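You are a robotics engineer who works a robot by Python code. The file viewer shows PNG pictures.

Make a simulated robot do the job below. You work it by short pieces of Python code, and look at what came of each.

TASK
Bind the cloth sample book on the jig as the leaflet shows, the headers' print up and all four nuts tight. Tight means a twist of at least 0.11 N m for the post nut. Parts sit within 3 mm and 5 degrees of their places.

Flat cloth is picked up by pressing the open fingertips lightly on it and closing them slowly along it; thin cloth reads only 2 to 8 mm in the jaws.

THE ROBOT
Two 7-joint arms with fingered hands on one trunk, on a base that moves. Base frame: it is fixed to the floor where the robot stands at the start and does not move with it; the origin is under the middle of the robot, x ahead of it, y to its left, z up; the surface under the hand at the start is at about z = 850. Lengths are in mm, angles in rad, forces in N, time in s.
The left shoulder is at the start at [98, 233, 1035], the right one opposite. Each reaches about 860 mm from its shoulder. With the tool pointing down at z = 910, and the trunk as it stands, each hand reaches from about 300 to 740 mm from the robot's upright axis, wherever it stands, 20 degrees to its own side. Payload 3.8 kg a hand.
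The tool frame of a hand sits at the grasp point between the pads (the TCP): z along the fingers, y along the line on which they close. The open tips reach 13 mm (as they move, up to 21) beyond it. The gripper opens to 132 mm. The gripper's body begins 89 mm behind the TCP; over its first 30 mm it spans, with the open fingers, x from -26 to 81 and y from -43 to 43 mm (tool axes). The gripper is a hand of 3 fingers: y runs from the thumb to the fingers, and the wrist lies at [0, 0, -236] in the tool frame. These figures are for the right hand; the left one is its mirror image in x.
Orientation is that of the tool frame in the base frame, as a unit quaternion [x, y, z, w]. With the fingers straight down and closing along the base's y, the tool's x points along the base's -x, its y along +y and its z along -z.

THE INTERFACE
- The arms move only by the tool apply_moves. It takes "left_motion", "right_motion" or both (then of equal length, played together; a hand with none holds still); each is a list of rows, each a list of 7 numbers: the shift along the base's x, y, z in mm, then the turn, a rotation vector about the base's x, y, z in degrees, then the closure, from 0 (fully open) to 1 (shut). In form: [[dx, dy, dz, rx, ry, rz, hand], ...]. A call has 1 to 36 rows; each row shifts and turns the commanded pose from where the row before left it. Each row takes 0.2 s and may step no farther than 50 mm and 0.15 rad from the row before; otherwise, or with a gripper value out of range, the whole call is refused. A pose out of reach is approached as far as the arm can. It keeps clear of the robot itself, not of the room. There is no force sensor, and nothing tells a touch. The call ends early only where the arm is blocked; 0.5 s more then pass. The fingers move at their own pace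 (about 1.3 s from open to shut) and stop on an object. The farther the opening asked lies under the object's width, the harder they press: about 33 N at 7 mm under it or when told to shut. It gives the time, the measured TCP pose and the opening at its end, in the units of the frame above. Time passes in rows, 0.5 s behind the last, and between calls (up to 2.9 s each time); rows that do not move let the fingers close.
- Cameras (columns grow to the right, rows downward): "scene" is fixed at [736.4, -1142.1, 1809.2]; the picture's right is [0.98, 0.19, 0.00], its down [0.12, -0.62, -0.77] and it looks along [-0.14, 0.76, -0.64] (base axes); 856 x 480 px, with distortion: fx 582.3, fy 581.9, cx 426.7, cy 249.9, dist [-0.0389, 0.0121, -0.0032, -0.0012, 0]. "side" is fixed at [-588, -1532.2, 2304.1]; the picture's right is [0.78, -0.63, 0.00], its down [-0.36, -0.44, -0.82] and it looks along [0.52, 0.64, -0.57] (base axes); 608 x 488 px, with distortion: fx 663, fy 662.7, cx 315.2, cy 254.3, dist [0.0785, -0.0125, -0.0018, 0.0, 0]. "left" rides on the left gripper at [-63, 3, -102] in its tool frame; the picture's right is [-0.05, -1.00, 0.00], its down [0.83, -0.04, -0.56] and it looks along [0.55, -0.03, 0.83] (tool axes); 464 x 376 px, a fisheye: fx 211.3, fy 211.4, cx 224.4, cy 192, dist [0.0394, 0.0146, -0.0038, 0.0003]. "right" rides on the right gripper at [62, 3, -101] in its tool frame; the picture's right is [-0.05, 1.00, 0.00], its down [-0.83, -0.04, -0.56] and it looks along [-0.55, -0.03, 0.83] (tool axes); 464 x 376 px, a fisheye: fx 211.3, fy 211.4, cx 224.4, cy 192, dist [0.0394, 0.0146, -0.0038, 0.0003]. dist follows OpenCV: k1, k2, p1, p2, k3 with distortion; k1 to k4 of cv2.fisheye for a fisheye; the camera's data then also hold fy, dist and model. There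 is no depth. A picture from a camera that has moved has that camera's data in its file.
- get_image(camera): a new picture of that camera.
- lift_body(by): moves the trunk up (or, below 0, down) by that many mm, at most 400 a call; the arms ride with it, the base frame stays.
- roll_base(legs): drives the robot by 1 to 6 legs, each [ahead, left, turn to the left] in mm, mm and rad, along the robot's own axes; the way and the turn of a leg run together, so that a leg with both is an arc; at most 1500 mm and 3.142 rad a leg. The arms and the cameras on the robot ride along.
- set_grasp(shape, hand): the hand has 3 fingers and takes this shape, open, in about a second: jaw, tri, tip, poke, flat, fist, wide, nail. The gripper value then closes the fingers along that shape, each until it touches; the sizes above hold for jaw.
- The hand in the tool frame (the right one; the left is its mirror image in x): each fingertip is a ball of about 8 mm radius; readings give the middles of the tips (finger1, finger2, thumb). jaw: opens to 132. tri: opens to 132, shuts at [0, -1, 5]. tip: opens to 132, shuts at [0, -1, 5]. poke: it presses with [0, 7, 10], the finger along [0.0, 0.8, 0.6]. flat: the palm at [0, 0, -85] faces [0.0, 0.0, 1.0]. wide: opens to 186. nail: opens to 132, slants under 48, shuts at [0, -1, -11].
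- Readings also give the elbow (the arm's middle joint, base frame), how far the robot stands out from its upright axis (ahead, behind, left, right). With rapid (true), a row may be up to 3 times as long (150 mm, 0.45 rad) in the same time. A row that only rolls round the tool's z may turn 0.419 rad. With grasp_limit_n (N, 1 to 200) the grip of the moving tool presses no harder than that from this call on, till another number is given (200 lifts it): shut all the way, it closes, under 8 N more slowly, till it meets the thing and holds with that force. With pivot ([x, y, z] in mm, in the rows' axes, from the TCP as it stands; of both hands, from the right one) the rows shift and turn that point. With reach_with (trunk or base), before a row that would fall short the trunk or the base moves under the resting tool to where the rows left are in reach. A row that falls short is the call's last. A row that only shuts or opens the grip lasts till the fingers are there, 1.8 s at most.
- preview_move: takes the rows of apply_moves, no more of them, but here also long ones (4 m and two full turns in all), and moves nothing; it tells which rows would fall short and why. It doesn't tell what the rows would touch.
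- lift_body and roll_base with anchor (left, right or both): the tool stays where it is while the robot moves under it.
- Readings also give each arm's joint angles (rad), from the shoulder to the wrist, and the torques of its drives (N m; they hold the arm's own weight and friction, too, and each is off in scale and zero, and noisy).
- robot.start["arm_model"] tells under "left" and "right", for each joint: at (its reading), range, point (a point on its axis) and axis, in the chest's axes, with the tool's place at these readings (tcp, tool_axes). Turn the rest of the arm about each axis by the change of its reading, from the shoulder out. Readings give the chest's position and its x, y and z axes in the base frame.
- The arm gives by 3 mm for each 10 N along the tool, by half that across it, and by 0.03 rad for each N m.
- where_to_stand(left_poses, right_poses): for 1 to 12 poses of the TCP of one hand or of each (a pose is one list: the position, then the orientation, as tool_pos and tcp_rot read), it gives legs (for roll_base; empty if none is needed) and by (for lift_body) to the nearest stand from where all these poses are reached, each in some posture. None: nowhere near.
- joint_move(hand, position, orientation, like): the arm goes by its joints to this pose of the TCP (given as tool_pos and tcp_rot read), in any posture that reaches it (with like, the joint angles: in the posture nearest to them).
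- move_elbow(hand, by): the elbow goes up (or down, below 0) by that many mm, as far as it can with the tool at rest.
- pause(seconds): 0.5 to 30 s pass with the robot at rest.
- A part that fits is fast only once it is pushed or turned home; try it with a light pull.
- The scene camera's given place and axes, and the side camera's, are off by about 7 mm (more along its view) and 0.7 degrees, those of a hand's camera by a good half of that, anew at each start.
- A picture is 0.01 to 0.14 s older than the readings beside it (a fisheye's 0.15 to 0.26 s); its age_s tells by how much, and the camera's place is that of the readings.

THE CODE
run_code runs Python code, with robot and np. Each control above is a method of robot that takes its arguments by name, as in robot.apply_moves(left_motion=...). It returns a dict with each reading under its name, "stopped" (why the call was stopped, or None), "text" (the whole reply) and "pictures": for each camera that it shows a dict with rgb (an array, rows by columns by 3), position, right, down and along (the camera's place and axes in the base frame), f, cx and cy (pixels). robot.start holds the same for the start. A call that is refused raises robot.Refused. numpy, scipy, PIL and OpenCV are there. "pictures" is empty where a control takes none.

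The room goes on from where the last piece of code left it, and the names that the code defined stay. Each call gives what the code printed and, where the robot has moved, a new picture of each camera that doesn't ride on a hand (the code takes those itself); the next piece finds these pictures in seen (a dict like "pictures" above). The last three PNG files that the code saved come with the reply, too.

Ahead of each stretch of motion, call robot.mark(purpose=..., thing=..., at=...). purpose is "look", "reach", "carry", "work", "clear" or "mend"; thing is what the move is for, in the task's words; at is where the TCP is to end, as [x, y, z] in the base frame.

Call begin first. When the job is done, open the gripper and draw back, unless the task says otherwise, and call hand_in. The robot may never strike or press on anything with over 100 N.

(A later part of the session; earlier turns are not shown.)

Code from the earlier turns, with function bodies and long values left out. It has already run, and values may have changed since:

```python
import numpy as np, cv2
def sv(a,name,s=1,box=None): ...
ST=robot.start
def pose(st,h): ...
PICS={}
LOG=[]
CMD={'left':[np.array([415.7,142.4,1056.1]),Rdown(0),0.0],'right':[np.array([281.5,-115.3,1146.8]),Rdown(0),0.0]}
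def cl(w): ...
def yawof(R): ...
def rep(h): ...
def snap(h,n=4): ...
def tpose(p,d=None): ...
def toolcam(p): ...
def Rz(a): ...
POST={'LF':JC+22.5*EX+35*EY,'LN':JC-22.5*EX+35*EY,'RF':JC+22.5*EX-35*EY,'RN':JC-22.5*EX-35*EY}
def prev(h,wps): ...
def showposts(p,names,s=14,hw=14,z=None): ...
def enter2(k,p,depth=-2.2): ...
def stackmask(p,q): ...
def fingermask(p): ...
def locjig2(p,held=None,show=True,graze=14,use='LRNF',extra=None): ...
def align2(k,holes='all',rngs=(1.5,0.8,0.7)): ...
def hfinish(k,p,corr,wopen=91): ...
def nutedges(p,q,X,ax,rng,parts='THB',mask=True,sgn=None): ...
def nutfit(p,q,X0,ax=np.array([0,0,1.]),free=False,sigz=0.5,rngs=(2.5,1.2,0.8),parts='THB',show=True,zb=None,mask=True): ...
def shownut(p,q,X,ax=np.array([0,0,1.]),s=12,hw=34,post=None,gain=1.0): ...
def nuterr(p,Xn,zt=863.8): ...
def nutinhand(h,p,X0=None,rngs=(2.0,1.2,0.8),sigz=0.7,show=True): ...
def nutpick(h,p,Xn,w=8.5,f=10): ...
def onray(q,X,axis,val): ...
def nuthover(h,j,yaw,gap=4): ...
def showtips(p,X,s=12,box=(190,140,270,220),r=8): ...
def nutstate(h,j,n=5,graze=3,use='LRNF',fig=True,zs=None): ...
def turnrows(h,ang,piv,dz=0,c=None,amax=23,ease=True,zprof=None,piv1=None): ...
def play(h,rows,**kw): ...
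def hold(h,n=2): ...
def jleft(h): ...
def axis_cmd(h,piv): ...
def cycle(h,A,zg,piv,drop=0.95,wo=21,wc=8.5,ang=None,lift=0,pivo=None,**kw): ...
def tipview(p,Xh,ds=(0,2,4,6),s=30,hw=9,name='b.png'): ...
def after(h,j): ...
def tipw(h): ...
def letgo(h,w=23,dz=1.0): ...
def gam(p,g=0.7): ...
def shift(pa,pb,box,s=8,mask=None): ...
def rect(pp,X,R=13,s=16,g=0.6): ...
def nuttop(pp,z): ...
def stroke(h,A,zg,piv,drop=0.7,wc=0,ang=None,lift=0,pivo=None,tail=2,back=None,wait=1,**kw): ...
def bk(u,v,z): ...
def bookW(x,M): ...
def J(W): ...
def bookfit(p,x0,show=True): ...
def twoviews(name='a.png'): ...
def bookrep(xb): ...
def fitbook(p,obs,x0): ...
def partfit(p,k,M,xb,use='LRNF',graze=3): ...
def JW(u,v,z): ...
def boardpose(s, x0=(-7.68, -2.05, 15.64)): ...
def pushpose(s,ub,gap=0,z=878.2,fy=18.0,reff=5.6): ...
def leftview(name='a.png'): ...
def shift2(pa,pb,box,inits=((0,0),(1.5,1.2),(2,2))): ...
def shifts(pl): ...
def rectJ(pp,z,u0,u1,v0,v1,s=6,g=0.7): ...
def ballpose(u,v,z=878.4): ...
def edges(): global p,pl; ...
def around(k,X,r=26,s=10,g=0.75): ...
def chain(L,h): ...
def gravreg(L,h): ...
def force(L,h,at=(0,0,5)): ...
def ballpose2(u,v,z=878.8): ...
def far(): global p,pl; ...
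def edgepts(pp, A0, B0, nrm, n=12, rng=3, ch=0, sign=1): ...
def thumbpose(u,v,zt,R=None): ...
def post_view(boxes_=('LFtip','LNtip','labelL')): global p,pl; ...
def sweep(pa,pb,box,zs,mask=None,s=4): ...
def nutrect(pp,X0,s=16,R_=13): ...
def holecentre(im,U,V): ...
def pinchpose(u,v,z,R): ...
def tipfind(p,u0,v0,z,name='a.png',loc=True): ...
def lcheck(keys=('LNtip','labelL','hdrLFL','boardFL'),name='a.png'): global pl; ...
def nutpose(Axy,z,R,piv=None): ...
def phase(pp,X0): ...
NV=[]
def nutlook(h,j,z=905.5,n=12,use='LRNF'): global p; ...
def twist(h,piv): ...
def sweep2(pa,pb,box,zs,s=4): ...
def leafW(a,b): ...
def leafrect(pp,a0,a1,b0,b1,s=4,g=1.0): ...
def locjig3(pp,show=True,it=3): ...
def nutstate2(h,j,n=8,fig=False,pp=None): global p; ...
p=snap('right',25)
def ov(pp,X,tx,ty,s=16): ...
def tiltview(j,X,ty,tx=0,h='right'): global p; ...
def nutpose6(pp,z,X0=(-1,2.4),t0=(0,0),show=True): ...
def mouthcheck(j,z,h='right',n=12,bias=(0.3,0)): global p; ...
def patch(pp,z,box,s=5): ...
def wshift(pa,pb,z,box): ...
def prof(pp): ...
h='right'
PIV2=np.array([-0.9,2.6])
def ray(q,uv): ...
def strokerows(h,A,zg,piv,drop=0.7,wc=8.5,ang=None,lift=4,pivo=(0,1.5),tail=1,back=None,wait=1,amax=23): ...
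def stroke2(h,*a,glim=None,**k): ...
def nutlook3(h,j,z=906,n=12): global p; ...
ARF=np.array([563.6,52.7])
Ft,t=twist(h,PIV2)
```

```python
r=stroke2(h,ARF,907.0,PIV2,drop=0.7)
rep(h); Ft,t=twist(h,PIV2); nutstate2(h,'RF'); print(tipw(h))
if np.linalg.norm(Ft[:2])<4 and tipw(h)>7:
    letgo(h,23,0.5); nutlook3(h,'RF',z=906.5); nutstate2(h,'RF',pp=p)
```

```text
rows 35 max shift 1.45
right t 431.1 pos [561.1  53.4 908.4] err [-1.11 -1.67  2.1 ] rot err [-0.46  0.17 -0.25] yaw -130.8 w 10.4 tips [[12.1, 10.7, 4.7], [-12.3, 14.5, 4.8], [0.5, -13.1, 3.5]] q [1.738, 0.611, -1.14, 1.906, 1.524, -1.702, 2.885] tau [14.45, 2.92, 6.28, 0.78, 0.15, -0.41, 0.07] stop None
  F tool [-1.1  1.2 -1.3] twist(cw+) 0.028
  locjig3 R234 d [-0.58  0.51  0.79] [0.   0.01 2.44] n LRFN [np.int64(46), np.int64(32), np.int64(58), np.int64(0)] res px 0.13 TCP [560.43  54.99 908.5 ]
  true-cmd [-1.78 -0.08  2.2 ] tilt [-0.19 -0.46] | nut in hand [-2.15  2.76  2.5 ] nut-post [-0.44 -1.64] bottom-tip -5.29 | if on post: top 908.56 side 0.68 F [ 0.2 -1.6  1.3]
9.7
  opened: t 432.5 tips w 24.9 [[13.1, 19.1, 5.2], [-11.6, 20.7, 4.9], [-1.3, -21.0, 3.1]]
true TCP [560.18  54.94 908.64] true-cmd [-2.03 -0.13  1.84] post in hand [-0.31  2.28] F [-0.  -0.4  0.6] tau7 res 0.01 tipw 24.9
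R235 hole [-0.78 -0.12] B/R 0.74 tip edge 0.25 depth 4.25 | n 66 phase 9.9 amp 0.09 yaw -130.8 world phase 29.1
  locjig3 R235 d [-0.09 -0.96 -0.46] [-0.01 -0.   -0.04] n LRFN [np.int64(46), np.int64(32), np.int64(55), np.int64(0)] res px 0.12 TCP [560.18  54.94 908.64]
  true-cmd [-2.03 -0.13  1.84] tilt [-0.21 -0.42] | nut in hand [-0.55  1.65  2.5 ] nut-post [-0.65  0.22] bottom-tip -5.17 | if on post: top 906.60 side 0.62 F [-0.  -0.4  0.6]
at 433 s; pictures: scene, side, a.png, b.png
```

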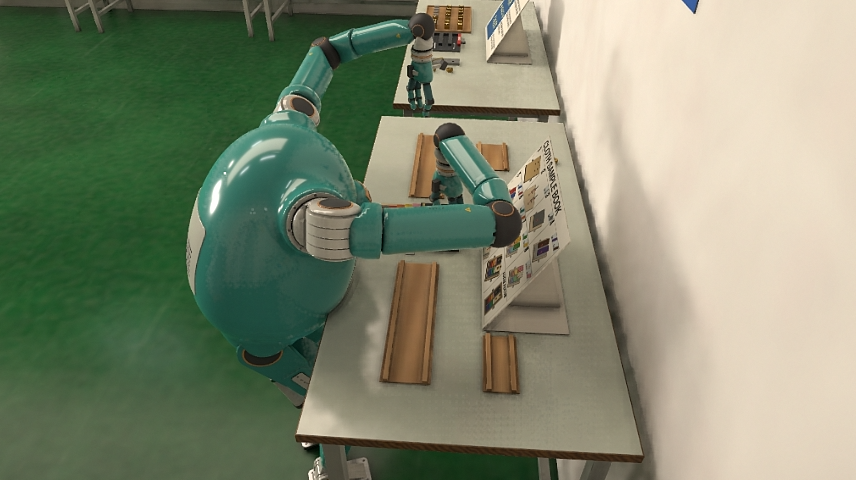

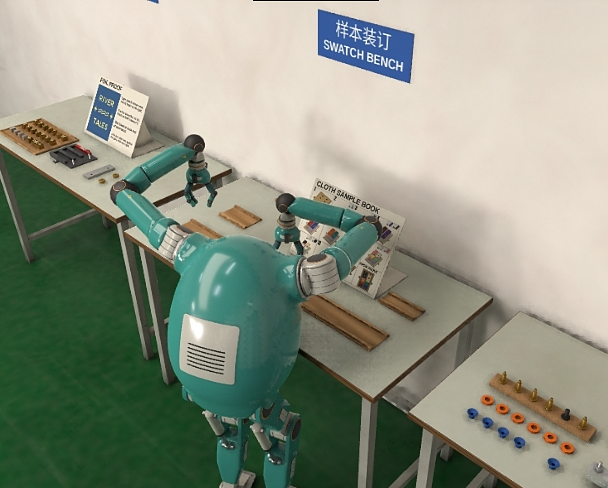

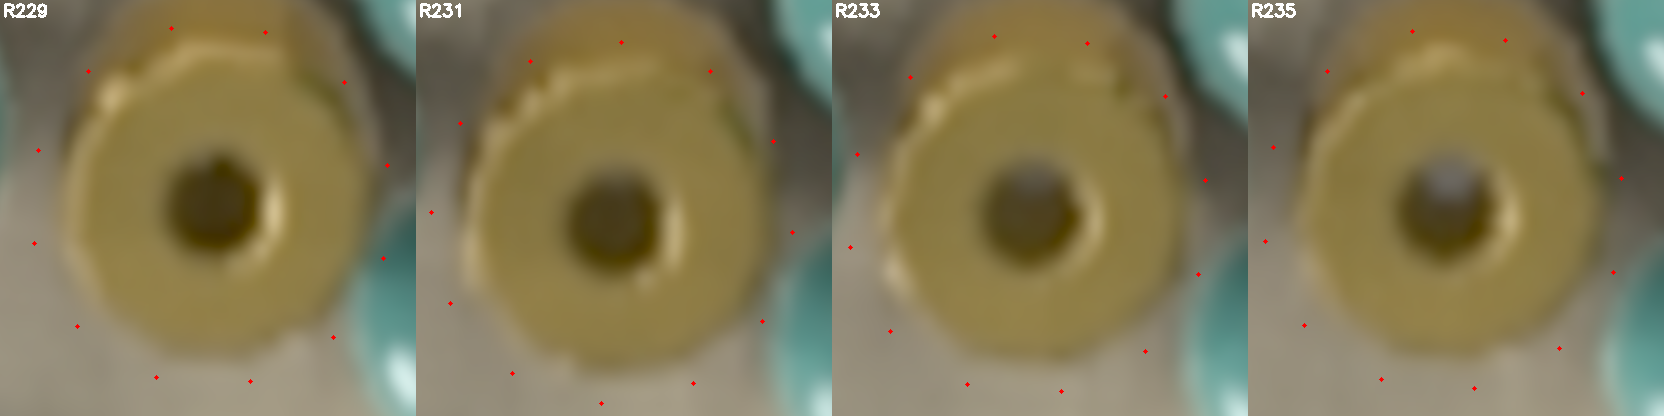

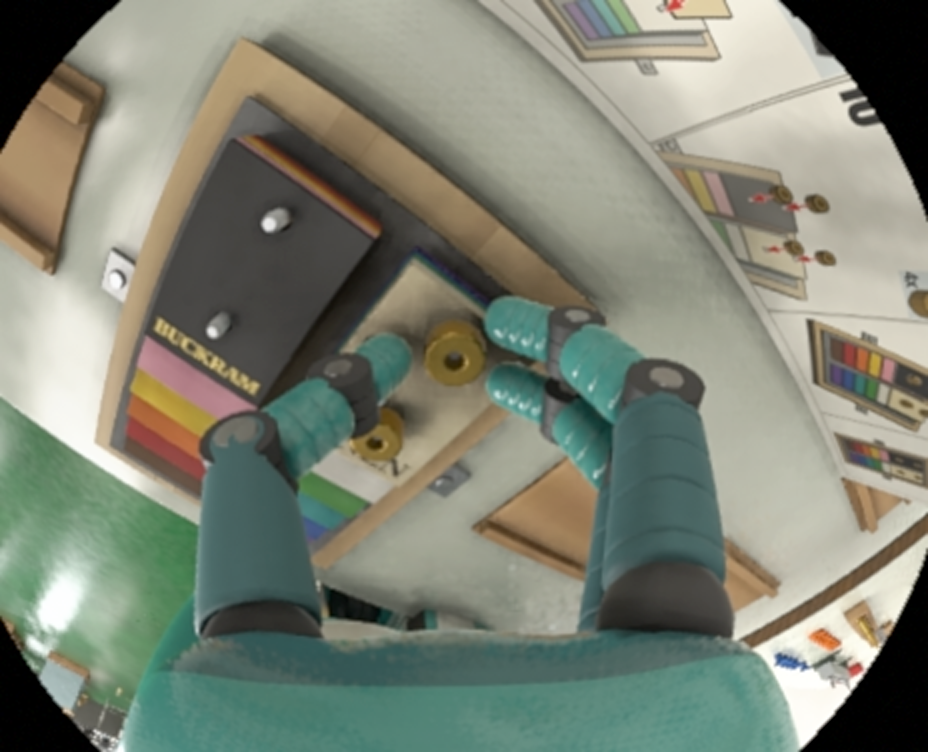

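```python
print(type(LOG),len(LOG),type(LOG[-1]))
for L in LOG:
    if L['clock']<255: continue
    try:
        F,r_=force(L,'right'); P,R=pose(L,'right'); t=np.array(L['right_fingertips'])
        if P[2]<912 and P[2]>900: print('%.1f'%L['clock'],P.round(1),'yaw %.0f'%yawof(R),'j7 %.2f'%L['right_joint angles'][6],'w',L['right_grip_width'],t.tolist(),'Ft',(R.T@F).round(1),'r7',r_[6])
    except Exception as e: print(e); break
```

```text
<class 'list'> 210 <class 'dict'>
263.3 [513.4  49.3 908.1] yaw -121 j7 2.88 w 12.1 [[12.0, 12.8, 4.0], [-11.8, 13.5, 4.9], [-0.2, -13.1, 2.8]] Ft [-0.9 -1.2  0.6] r7 -0.01
271.8 [515.9  51.1 906.4] yaw -122 j7 2.88 w 7.0 [[11.6, 10.8, 4.7], [-12.3, 12.0, 5.5], [-0.6, -11.0, 4.5]] Ft [ 0.1 -0.3  3.1] r7 0.04
273.7 [514.9  49.3 904.6] yaw -122 j7 2.88 w 16.9 [[12.3, 14.0, 3.9], [-12.4, 14.4, 4.7], [-0.4, -15.1, 3.6]] Ft [-0.2 -0.2  0.6] r7 -0.02
275.1 [515.5  48.9 906.5] yaw -122 j7 2.88 w 24.0 [[12.0, 19.1, 4.9], [-12.4, 18.8, 5.0], [0.1, -21.1, 4.1]] Ft [-0.1 -0.   1.8] r7 0.01
283.0 [515.5  49.  906.3] yaw -122 j7 2.88 w 9.3 [[12.4, 11.1, 5.0], [-12.5, 13.3, 4.9], [0.1, -12.5, 4.2]] Ft [ 0.9 -0.5  4.4] r7 0.04
284.7 [515.5  48.5 906.2] yaw -122 j7 2.88 w 20.7 [[11.7, 14.7, 3.4], [-11.9, 14.4, 4.2], [-0.6, -14.3, 1.3]] Ft [ 0.1 -0.1  0.1] r7 -0.03
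286.1 [515.6  48.4 906.4] yaw -122 j7 2.88 w 16.1 [[12.4, 12.8, 4.2], [-12.1, 14.1, 5.4], [-0.6, -14.3, 1.3]] Ft [ 0.1 -0.3 -0.7] r7 0.01
287.0 [514.8  49.4 909.4] yaw -122 j7 2.88 w 13.2 [[12.4, 12.8, 4.2], [-11.9, 12.9, 5.0], [-0.3, -13.7, 2.4]] Ft [-0.4  0.3 -3.9] r7 -0.0
288.6 [514.9  49.3 909.4] yaw -122 j7 2.88 w 23.4 [[12.2, 19.1, 5.0], [-11.7, 19.1, 4.5], [-0.6, -19.8, 4.3]] Ft [ 0.1 -0.1 -0.1] r7 -0.0
296.9 [508.3  50.  907.9] yaw -122 j7 2.89 w 1.2 [[12.5, -4.7, -2.0], [-12.5, 3.8, 3.2], [-0.3, -7.4, 3.7]] Ft [7.1 7.1 5.1] r7 0.03
332.5 [510.9 115.4 911.9] yaw -28 j7 1.16 w 14.3 [[11.5, 14.8, 5.1], [-12.2, 15.3, 5.7], [0.6, -15.8, 4.4]] Ft [-0.1  0.  -0.1] r7 -0.0
334.3 [512.5 114.9 909.2] yaw -28 j7 1.15 w 0.0 [[11.9, 4.6, 4.2], [-11.7, 1.4, 3.9], [-0.1, -3.0, 2.0]] Ft [-0.2 -0.1  2. ] r7 0.01
338.2 [508.9 122.9 908.1] yaw 77 j7 -0.69 w 0.0 [[11.5, 0.8, 4.1], [-11.9, -1.6, 4.2], [0.4, -0.1, 1.8]] Ft [0.5 0.4 2.5] r7 -0.0
349.6 [554.5 125.5 911.9] yaw 52 j7 -0.38 w 13.1 [[13.0, 15.2, 4.7], [-12.1, 16.2, 6.1], [0.0, -16.1, 4.6]] Ft [ 0.1 -0.1 -0.2] r7 0.01
353.8 [547.8 123.7 908.8] yaw 157 j7 -2.21 w 0.0 [[12.2, 4.5, 5.6], [-11.9, 3.1, 4.2], [-0.1, -5.8, 3.3]] Ft [-0.4 -0.4  3.1] r7 -0.05
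359.4 [516.8  50.9 907.1] yaw -155 j7 -2.82 w 13.3 [[11.6, 12.6, 5.3], [-11.1, 12.5, 5.0], [0.9, -14.0, 3.3]] Ft [ 0.4 -0.9 -1.7] r7 -0.01
360.8 [519.7  49.3 907.5] yaw 160 j7 -2.05 w 11.0 [[12.7, 7.6, 3.8], [-13.2, 15.4, 6.4], [-0.6, -13.5, 3.1]] Ft [-4.4 -0.3 -0.4] r7 0.07
362.3 [517.8  49.7 906.3] yaw 160 j7 -2.05 w 25.4 [[12.2, 20.5, 4.9], [-11.7, 21.2, 5.5], [0.4, -20.6, 3.7]] Ft [0.  0.1 0.1] r7 -0.02
363.2 [522.4  45.3 906.9] yaw 160 j7 -2.06 w 24.5 [[12.2, 20.5, 4.9], [-11.7, 21.2, 5.5], [0.4, -20.6, 3.7]] Ft [0.1 0.1 0.2] r7 -0.0
364.7 [522.2  47.2 905.3] yaw 160 j7 -2.06 w 11.0 [[12.0, 1.0, 0.1], [-11.8, 14.0, 4.9], [0.2, -11.4, 2.5]] Ft [-0.3  3.1 -0.6] r7 0.04
366.0 [521.   43.3 905.2] yaw 115 j7 -1.25 w 10.4 [[11.6, 0.1, -1.6], [-11.8, 14.0, 4.9], [0.2, -11.4, 2.5]] Ft [ 0.4  4.9 -0. ] r7 0.09
367.9 [509.6  45.  906.9] yaw 10 j7 0.62 w 6.0 [[12.1, 4.0, 2.0], [-12.1, 13.2, 4.4], [-0.4, -9.9, 2.8]] Ft [-2.6 -0.8  0. ] r7 0.09
370.2 [517.8  52.5 905.9] yaw -110 j7 2.67 w 6.1 [[12.0, 10.7, 3.9], [-11.9, 12.9, 5.5], [-0.7, -11.7, 4.3]] Ft [-0.1 -0.8 -0.3] r7 -0.0
371.5 [517.4  52.6 905.8] yaw -110 j7 2.67 w 24.9 [[11.7, 19.3, 5.5], [-12.1, 20.1, 5.1], [-0.1, -22.1, 3.5]] Ft [-0.1  0.1 -0.4] r7 -0.01
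396.9 [560.6  54.8 911.6] yaw -160 j7 -2.88 w 13.2 [[12.2, 13.6, 5.3], [-11.8, 11.8, 3.9], [-0.2, -12.7, 2.7]] Ft [ 0.  -0.1  0.7] r7 -0.02
397.6 [560.8  55.3 908.8] yaw -160 j7 -2.89 w 13.2 [[12.7, 12.7, 4.8], [-11.8, 11.8, 3.9], [-0.2, -12.7, 2.7]] Ft [ 1.3 -0.1  0.8] r7 0.02
401.2 [561.   54.2 908.3] yaw -131 j7 2.88 w 13.3 [[11.7, 12.7, 4.4], [-12.9, 10.7, 4.1], [0.0, -13.8, 2.3]] Ft [ 1.4  1.  -0.4] r7 0.04
402.8 [560.8  55.3 908.1] yaw -131 j7 2.88 w 21.6 [[11.7, 19.4, 5.7], [-11.6, 18.6, 5.2], [0.7, -20.2, 4.3]] Ft [ 0.3 -0.1  0.5] r7 -0.0
411.2 [561.2  55.3 907.4] yaw -131 j7 2.88 w 12.1 [[12.0, 11.9, 4.7], [-11.9, 13.8, 4.1], [0.3, -13.0, 3.9]] Ft [ 0.1  0.6 -3. ] r7 -0.03
413.2 [560.7  55.1 909.3] yaw -131 j7 2.88 w 23.2 [[12.0, 19.7, 4.8], [-12.4, 18.8, 4.9], [0.3, -20.1, 4.5]] Ft [0. 0. 0.] r7 -0.0
421.5 [560.5  53.7 908.1] yaw -131 j7 2.89 w 12.1 [[11.5, 13.0, 4.6], [-11.7, 14.1, 4.8], [0.3, -13.0, 4.0]] Ft [ 0.3  1.4 -0.2] r7 0.04
422.9 [560.8  54.7 907.8] yaw -131 j7 2.89 w 21.8 [[12.3, 19.0, 4.9], [-12.1, 19.6, 4.6], [0.2, -19.6, 3.6]] Ft [-0.2  0.2 -0.6] r7 0.01
431.1 [561.1  53.4 908.4] yaw -131 j7 2.88 w 10.4 [[12.1, 10.7, 4.7], [-12.3, 14.5, 4.8], [0.5, -13.1, 3.5]] Ft [-1.1  1.2 -1.3] r7 0.03
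432.5 [559.7  55.9 909.6] yaw -131 j7 2.88 w 23.6 [[13.1, 19.1, 5.2], [-11.6, 20.7, 4.9], [-1.3, -21.0, 3.1]] Ft [-0.3  0.3 -0.6] r7 0.01
at 433 s; pictures: none, as the robot has not moved
```

```python
ims=[]
for k in ['R199','R200','R201','R202','R203','R204']:
    pp=PICS[k]; print(k,[ (kk,pp[kk]) for kk in('tips',) if kk in pp], {kk:type(v).__name__ for kk,v in pp.items()} if k=='R204' else '')
    P,R=tpose(pp); X=R.T@(np.r_[POST['RN'][:2],905.7]-P); print('   TCP',P,'yaw %.0f'%yawof(R),'nut',X)
    ims.append(showtips(pp,X,5,box=(180,135,290,235)))
sv(np.vstack([np.hstack(ims[:3]),np.hstack(ims[3:])]),'a.png')
```

```text
R199 [('tips', array([[ 12.2,  20.5,   4.9],
       [-11.7,  21.2,   5.5],
       [  0.4, -20.6,   3.7]]))] 
   TCP [522.46  45.77 906.95] yaw 160 nut [-5.89 -0.25  1.31]
R200 [('tips', array([[ 12. ,   1. ,   0.1],
       [-11.8,  14. ,   4.9],
       [  0.2, -11.4,   2.5]]))] 
   TCP [522.96  46.93 905.66] yaw 160 nut [-5.98  1.    0.03]
R201 [('tips', array([[ 11.6,   0.1,  -1.6],
       [-11.8,  14. ,   4.9],
       [  0.2, -11.4,   2.5]]))] 
   TCP [520.62  43.33 905.68] yaw 115 nut [-5.8   1.26  0.02]
R202 [('tips', array([[ 12.1,   4. ,   2. ],
       [-12.1,  13.2,   4.4],
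       [ -0.4,  -9.9,   2.8]]))] 
   TCP [509.45  45.7  905.93] yaw 10 nut [-7.84  1.01  0.31]
R203 [('tips', array([[ 12.1,   4. ,   2. ],
       [-12.1,  13.2,   4.4],
       [ -0.4,  -9.9,   2.8]]))] 
   TCP [509.33  45.51 906.05] yaw 10 nut [-7.99  1.14  0.43]
R204 [('tips', array([[ 12. ,  10.7,   3.9],
       [-11.9,  12.9,   5.5],
       [ -0.7, -11.7,   4.3]]))] {'position': 'ndarray', 'right': 'ndarray', 'down': 'ndarray', 'along': 'ndarray', 'f': 'float', 'cx': 'float', 'cy': 'float', 'fy': 'float', 'dist': 'ndarray', 'model': 'str', 'age_s': 'float', 'rgb': 'ndarray', 'allpos': 'ndarray', 'cam': 'str', 'name': 'str', 'tp': 'ndarray', 'tR': 'ndarray', 'tips': 'ndarray', 'maskheld': 'NoneType', 'd': 'ndarray', 'pri': 'tuple', 'extramask': 'NoneType', 'f32': 'ndarray', 'edgepts': 'ndarray'}
   TCP [516.97  52.8  906.29] yaw -110 nut [-4.46  1.67  0.64]
at 433 s; pictures: a.png
```

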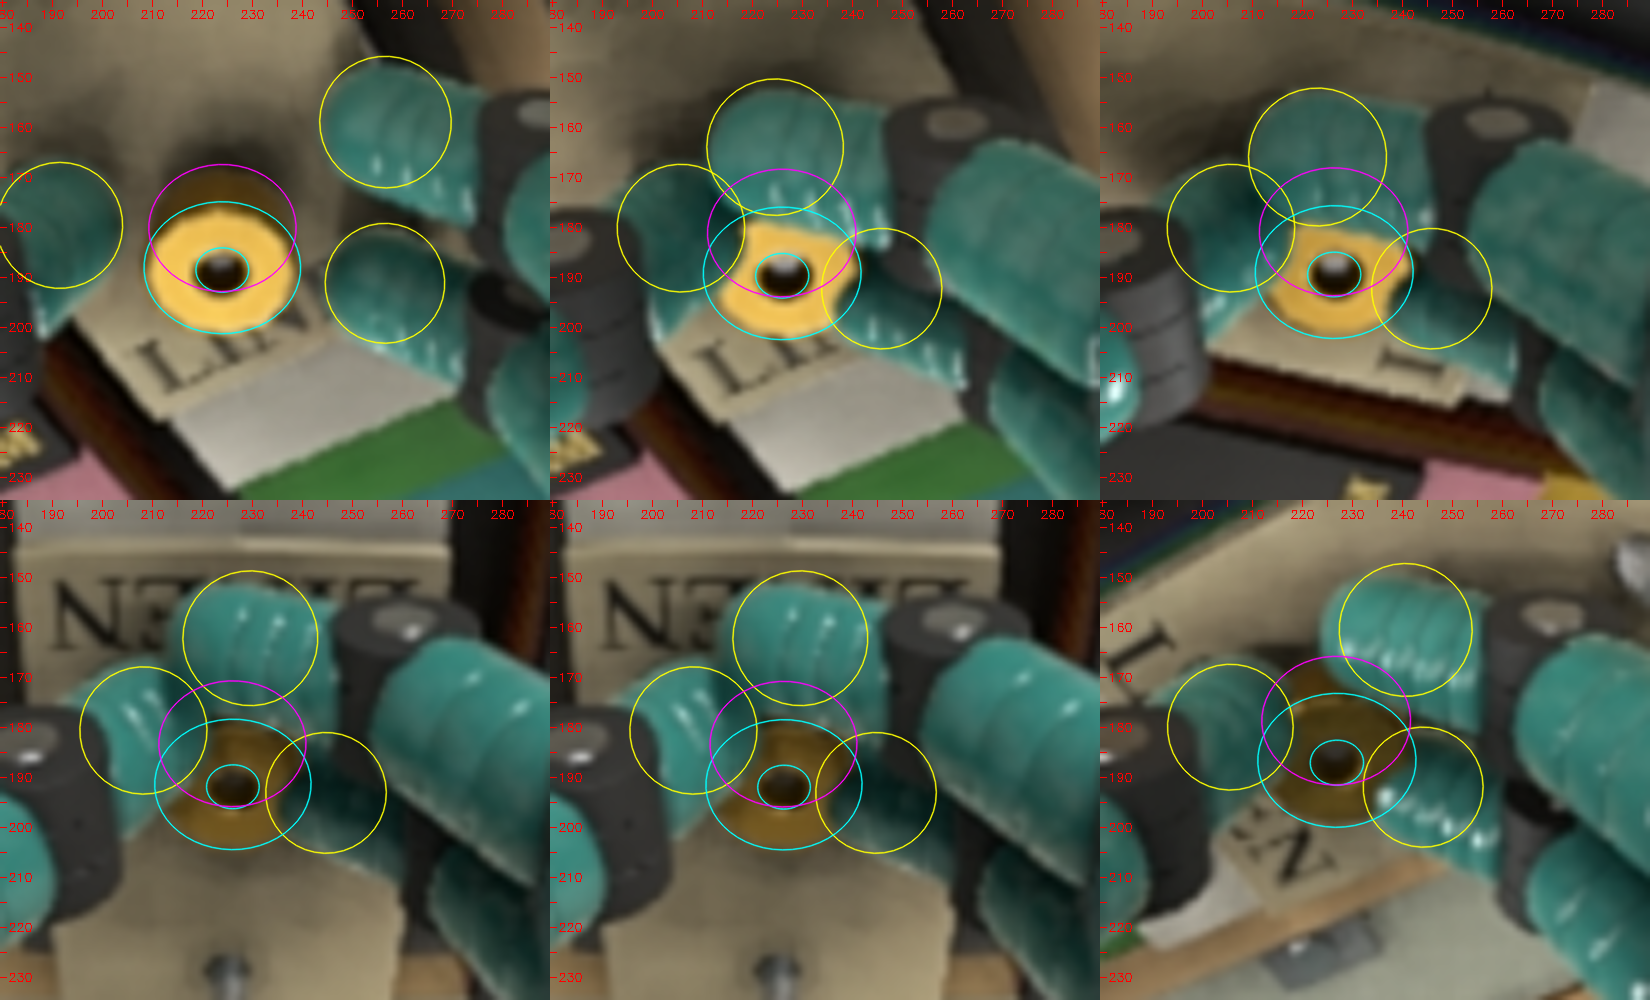

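```python
r=stroke2(h,ARF,906.6,PIV2,drop=0.6,tail=0)
rep(h); Ft,t=twist(h,PIV2); nutstate2(h,'RF',fig=True); print(tipw(h))
```

```text
rows 34 max shift 1.45
right t 440.7 pos [561.9  56.4 910.7] err [-0.31  1.33  4.7 ] rot err [-0.1  -0.05 -0.14] yaw -130.7 w 10.4 tips [[11.8, 7.5, 3.5], [-12.0, 14.5, 5.4], [-0.2, -13.3, 4.5]] q [1.716, 0.599, -1.11, 1.902, 1.501, -1.73, 2.883] tau [13.5, 3.73, 5.02, 0.96, 0.42, -0.76, 0.15] stop None
  F tool [-2.6  2.4  1.3] twist(cw+) 0.105
  locjig3 R236 d [-0.2  -0.51 -0.79] [-0. -0.  1.] n LRFN [np.int64(46), np.int64(31), np.int64(58), np.int64(0)] res px 0.12 TCP [561.53  56.1  910.11]
  true-cmd [-0.68  1.02  4.11] tilt [-0.  -0.1] | nut in hand [-1.69  1.72  2.51] nut-post [0.07 0.48] bottom-tip -3.70 | if on post: top 906.93 side 0.27 F [ 0.1 -3.5 -1.3]
8.3
at 441 s; pictures: scene, side, a.png
```

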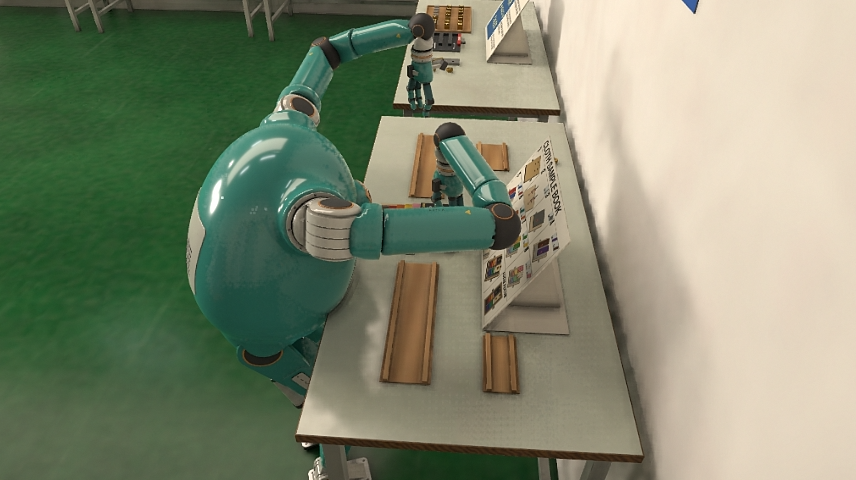

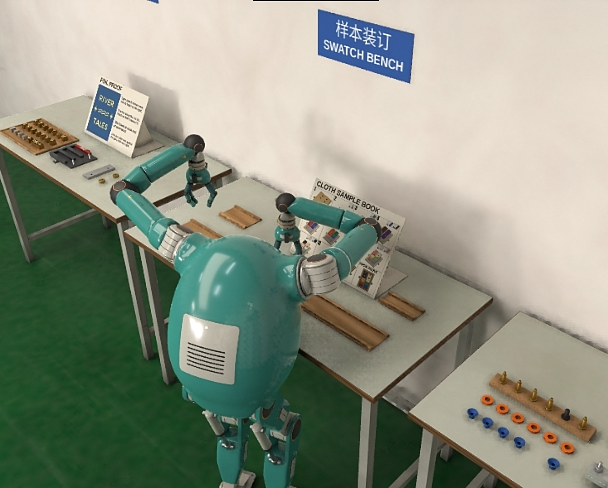

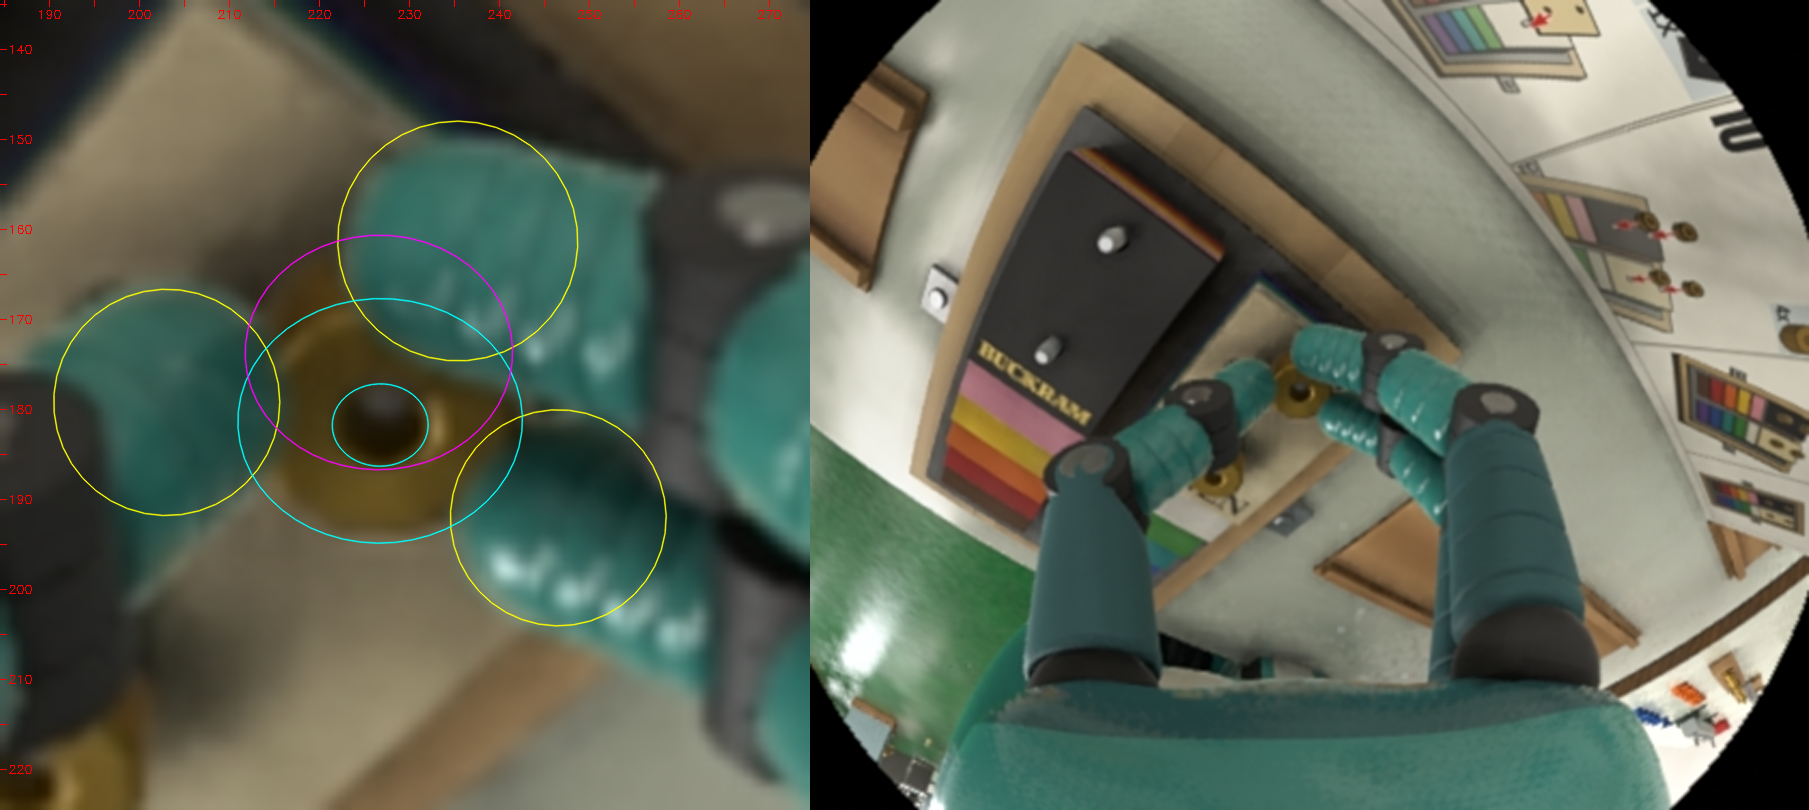

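```python
letgo(h,23,0.0); rep(h); nutlook3(h,'RF',z=905.8); nutstate2(h,'RF',pp=p); print(ST['text'][-900:])
```

```text
opened: t 442.1 tips w 25.5 [[11.5, 20.5, 3.9], [-11.7, 20.0, 6.7], [-0.4, -21.2, 3.9]]
right t 442.1 pos [561.1  53.9 908.8] err [-1.11 -1.17  2.8 ] rot err [-0.3   0.11  0.01] yaw -130.6 w 22.2 tips [[11.5, 20.5, 3.9], [-11.7, 20.0, 6.7], [-0.4, -21.2, 3.9]] q [1.714, 0.599, -1.112, 1.906, 1.503, -1.73, 2.882] tau [14.97, 3.03, 6.1, 0.38, -0.02, -0.05, 0.01] stop None
true TCP [560.68  55.01 909.19] true-cmd [-1.53 -0.07  3.19] post in hand [-0.69  1.95] F [-0.  -0.   0.1] tau7 res -0.03 tipw 25.5
R237 hole [-0.65 -0.28] B/R 0.82 tip edge 0.03 depth 3.94 | n 64 phase 12.3 amp 0.08 yaw -130.7 world phase 1.6
  locjig3 R237 d [-0.44  0.65  0.12] [ 0.    0.   -0.12] n LRFN [np.int64(46), np.int64(33), np.int64(54), np.int64(0)] res px 0.13 TCP [560.68  55.01 909.19]
  true-cmd [-1.53 -0.07  3.19] tilt [-0.07 -0.28] | nut in hand [-0.33  1.29  2.51] nut-post [-0.26  0.69] bottom-tip -4.63 | if on post: top 906.13 side 0.66 F [-0.  -0.   0.1]
7.5, 4.7], [0.0, -29.0, 3.8]]
left_joint angles: [1.391, 1.557, -0.614, 1.784, -1.372, 1.899, -0.801]
left_joint torques: [7.82, 10.43, 3.61, -1.53, -0.01, -0.05, 0.01]
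left_elbow: [146.4, 410.9, 1176.7]
right_tool_pos: [561.1, 53.9, 908.8]
right_tcp_rot: [0.908, 0.418, -0.002, 0.002]
right_grip_width: 22.2
right_shape: jaw
right_fingertips: [[11.5, 20.5, 3.9], [-11.7, 20.0, 6.7], [-0.4, -21.2, 3.9]]
right_joint angles: [1.714, 0.599, -1.112, 1.906, 1.503, -1.73, 2.882]
right_joint torques: [14.97, 3.03, 6.1, 0.38, -0.02, -0.05, 0.01]
right_elbow: [700.6, -203.2, 1097.9]
right joints allow a turn about the tool's z of: [0.175, -5.76]
trunk travel left (down, up): [-425.0, 56.0]
robot x, y, heading: [229.4, -150.3, 0.526]
stands out: [538.0, 280.0, 592.0, 343.0]
chest position: [246.4, -139.2, 1128.0]
chest axes: [[0.8134, 0.4711, -0.3413], [-0.5012, 0.8653, 0.0], [0.2954, 0.171, 0.9399]]
at 442 s; pictures: scene, side, a.png, b.png
```

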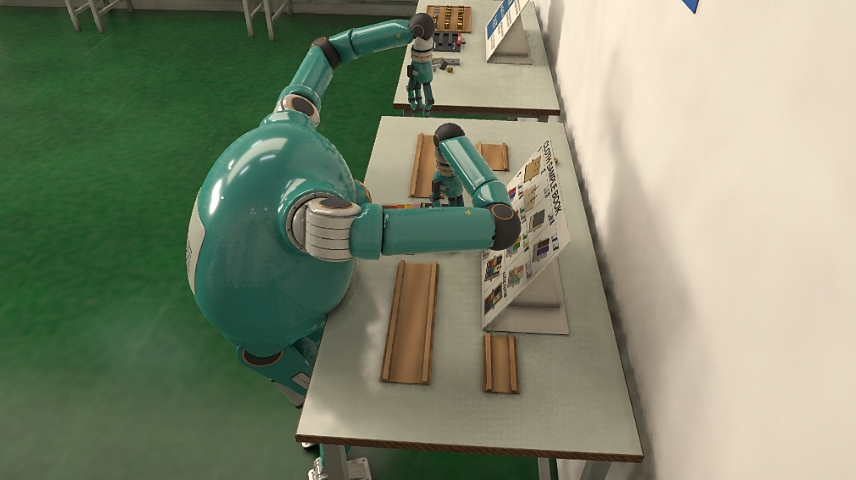

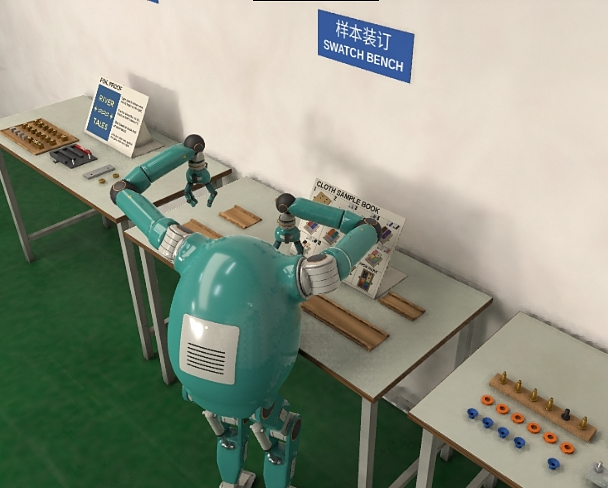

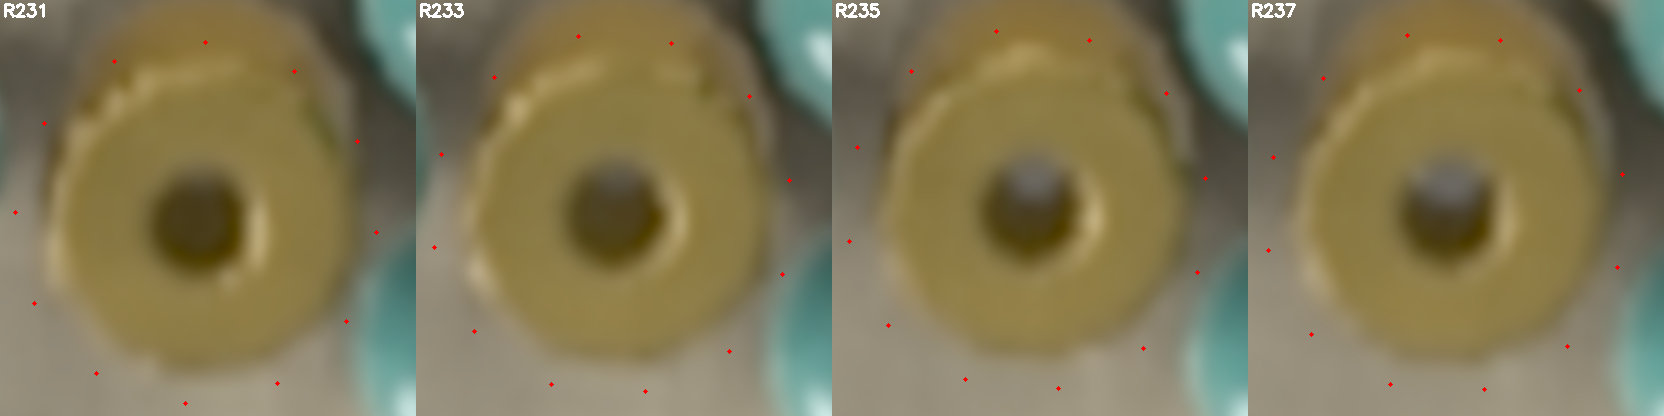

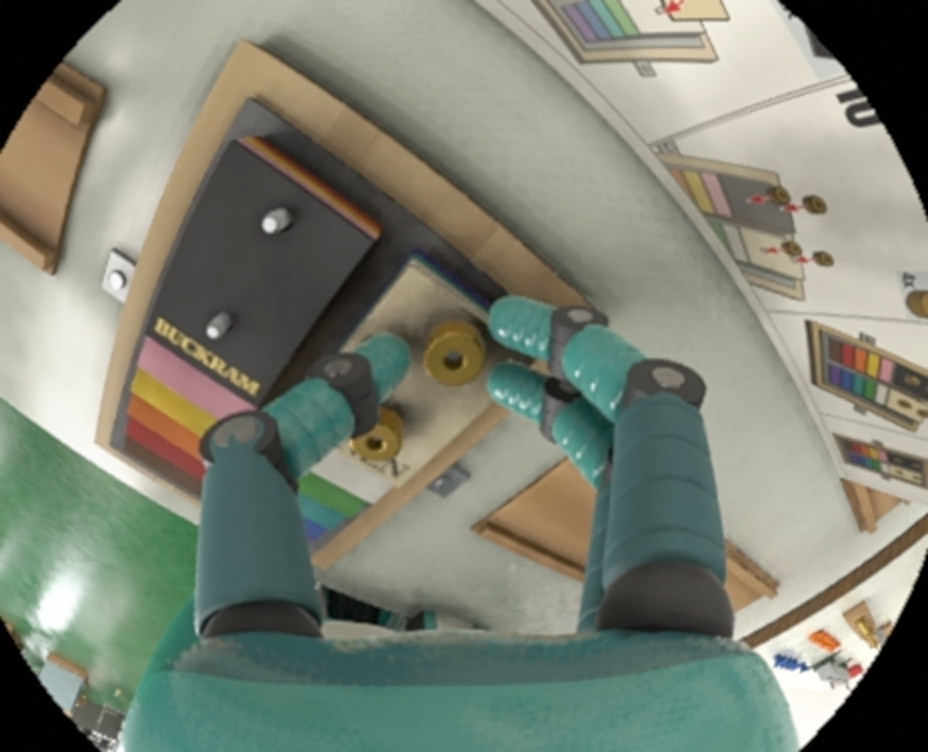

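```python
PD=np.array([-5.9,0.6])
robot.mark(purpose='work',thing='nut 2: twist it tight',at=[559,59,906.3])
rows=turnrows(h,70,np.array([-0.8,1.3]),dz=-2.8,amax=8.5,piv1=PD)
r=play(h,rows); rep(h)
def nutinhand(h,j,ztop=905.8,n=10,fig=True):
    global p
    p=snap(h,n); locjig3(p,show=False); P,R=tpose(p); X0=R.T@(np.r_[POST[j][:2],ztop]-P)
    Xh=nutfit(p,toolcam(p),X0,ax=np.array([0,0,-1.]),sigz=0.02,mask=False,parts='H',rngs=(2.5,1.5,1.0),show=False)
    print('  TCP',P,'true-cmd',P-CMD[h][0],'post in hand',X0,'nut in hand',Xh,'nut-post',(P+R@Xh)[:2]-POST[j][:2],'F',force(ST,h)[0])
    if fig:
        a=showtips(p,Xh,7,box=(175,135,290,240)); b=cv2.resize(p['rgb'],(int(464*a.shape[0]/376),a.shape[0]),interpolation=cv2.INTER_CUBIC); sv(np.hstack([a,b]),'a.png')
    return Xh
Xh=nutinhand(h,'RF'); twist(h,PD)
```

```text
right t 444.5 pos [557.8  57.9 906.7] err [-1.46 -0.57  3.5 ] rot err [-0.07 -0.35  0.06] yaw -60.5 w 22.3 tips [[11.5, 20.5, 3.9], [-11.7, 20.0, 6.7], [-0.4, -21.2, 3.9]] q [1.735, 0.597, -1.145, 1.904, 1.504, -1.702, 1.669] tau [14.91, 2.8, 5.99, 0.27, -0.03, -0.02, 0.01] stop None
  TCP [558.51  57.75 906.72] true-cmd [-0.74 -0.72  3.52] post in hand [-5.5   0.63  0.95] nut in hand [-5.18  1.21  0.95] nut-post [0.35 0.56] F [-0.   0.1  0.1]
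  F tool [ 0.1  0.  -0.1] twist(cw+) -0.030
at 444 s; pictures: scene, side, a.png
```

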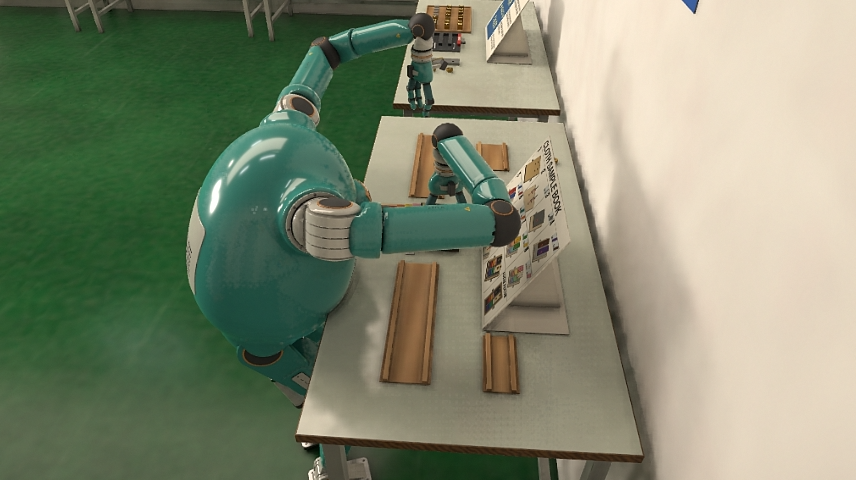

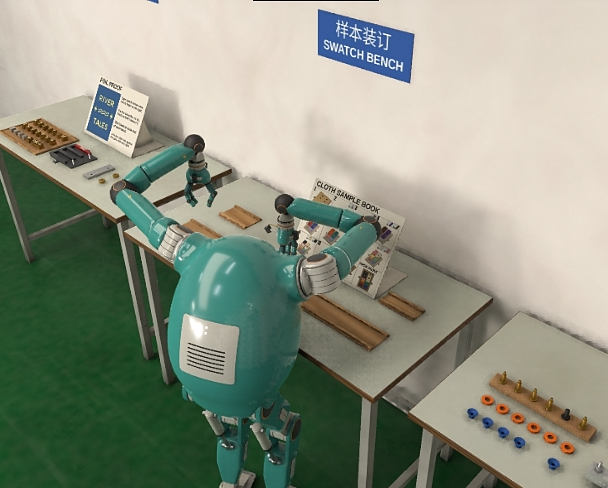

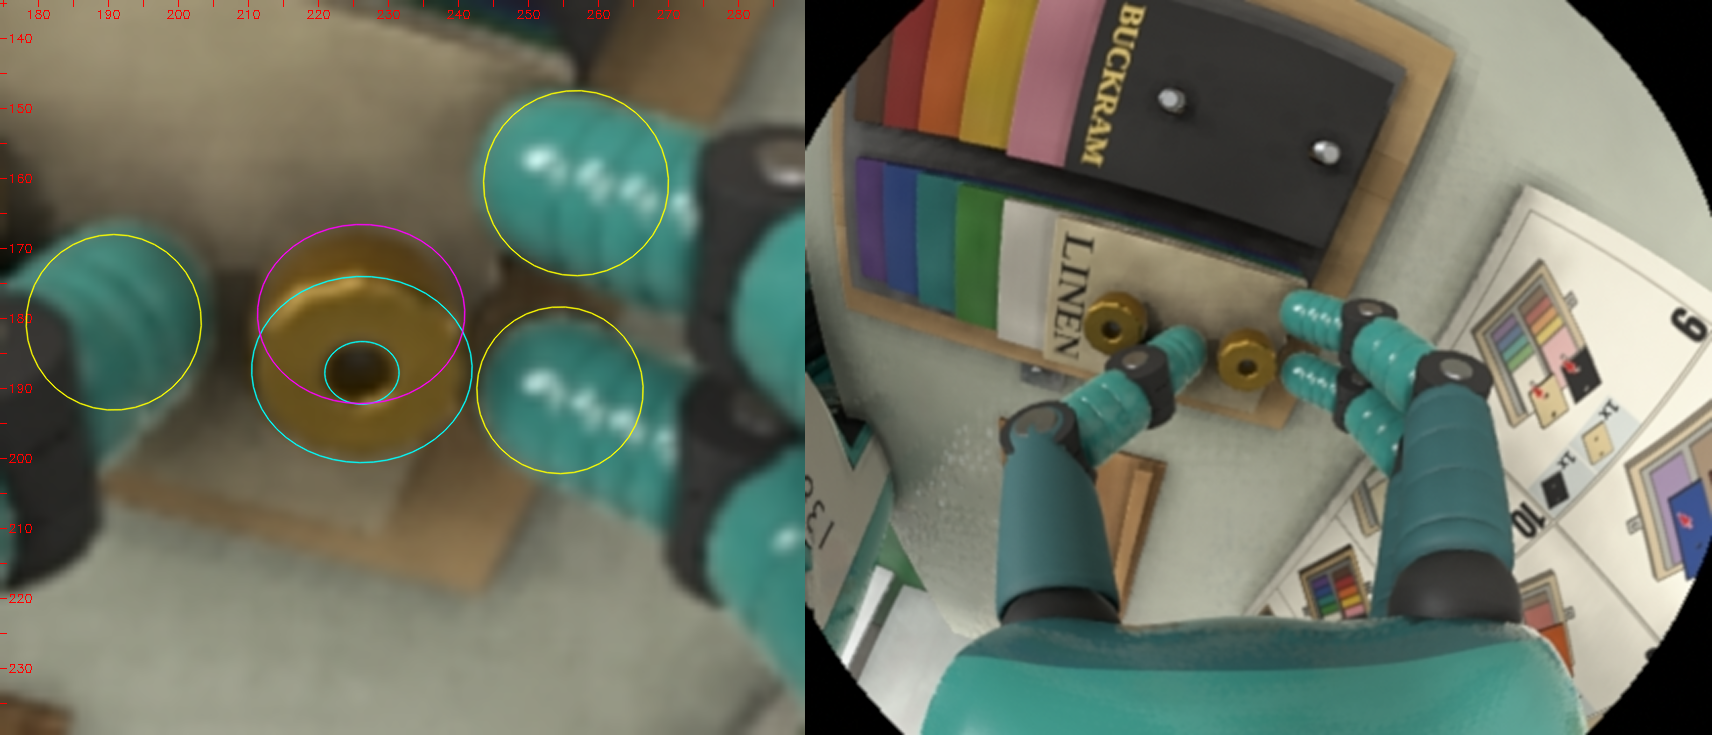

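```python
d=CMD[h][1]@np.array([0.5,0.5,0.4])
r=play(h,[[float(d[0]),float(d[1]),float(d[2]),0,0,0,float(CMD[h][2])],[0,0,0,0,0,0,float(cl(2))]],grasp_limit_n=26); rep(h)
Xh=nutinhand(h,'RF'); twist(h,Xh)
```

```text
right t 445.5 pos [557.5  57.8 905.4] err [-1.95 -1.35  2.6 ] rot err [-0.23 -0.4  -0.2 ] yaw -60.8 w 11.9 tips [[12.6, 9.8, 4.5], [-11.9, 16.6, 5.2], [0.1, -15.9, 4.2]] q [1.733, 0.595, -1.145, 1.904, 1.503, -1.7, 1.67] tau [14.49, 3.07, 5.87, 0.43, -0.11, -0.08, 0.06] stop None
  TCP [558.09  58.18 906.13] true-cmd [-1.36 -0.97  3.33] post in hand [-6.1   0.72  0.38] nut in hand [-5.54  1.2   0.38] nut-post [0.15 0.72] F [ 0.4  0.1 -0.4]
  F tool [-0.1  0.4  0.4] twist(cw+) 0.022
at 445 s; pictures: scene, side, a.png
```

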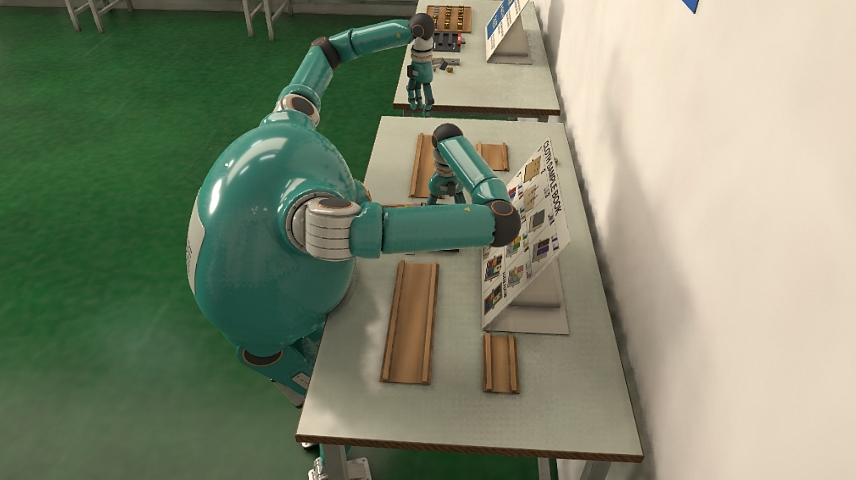

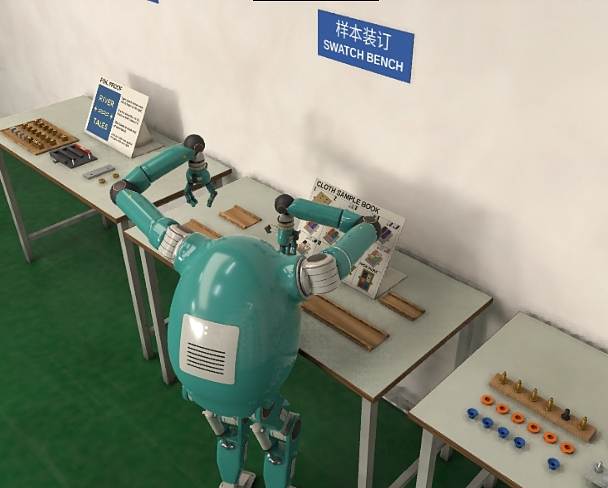

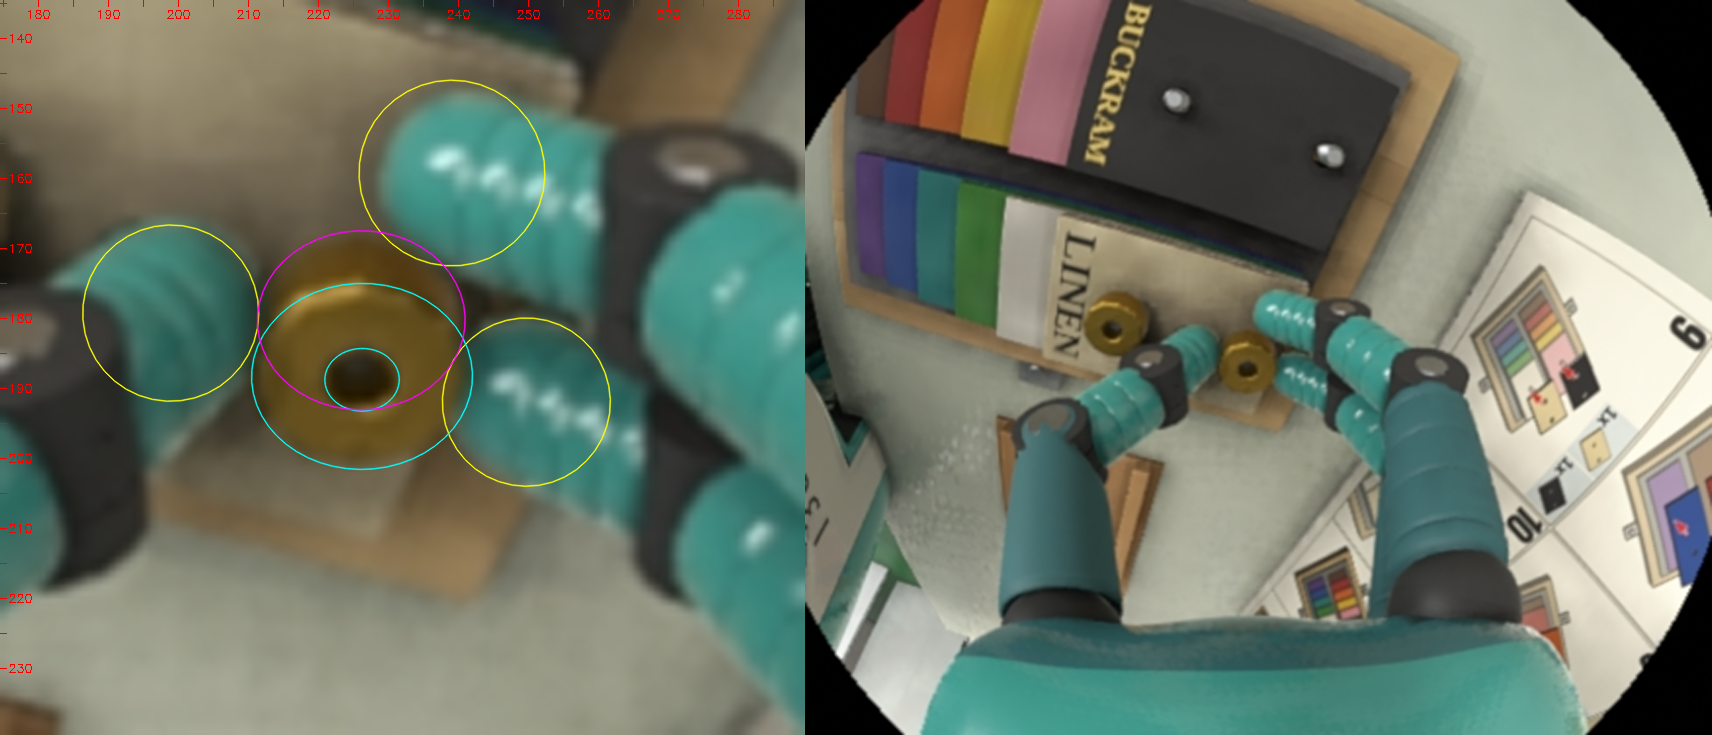

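```python
r=play(h,hold(h,2)); rep(h)
Xh=nutinhand(h,'RF'); twist(h,Xh)
```

```text
right t 446.3 pos [557.1  56.5 905.1] err [-2.35 -2.65  2.3 ] rot err [-0.39 -0.44 -0.1 ] yaw -60.7 w 9.1 tips [[12.6, -4.8, 0.1], [-12.2, 16.2, 4.1], [0.0, -12.2, 3.0]] q [1.733, 0.595, -1.147, 1.906, 1.503, -1.7, 1.676] tau [16.4, 3.22, 6.98, -0.45, -0.6, 0.04, 0.03] stop None
  TCP [557.11  57.65 905.14] true-cmd [-2.33 -1.49  2.34] post in hand [-6.12  1.83 -0.6 ] nut in hand [-5.02  2.64 -0.6 ] nut-post [0.17 1.36] F [1.8 1.7 2.4]
  F tool [ 0.6  2.4 -2.4] twist(cw+) 0.004
at 446 s; pictures: scene, side, a.png
```

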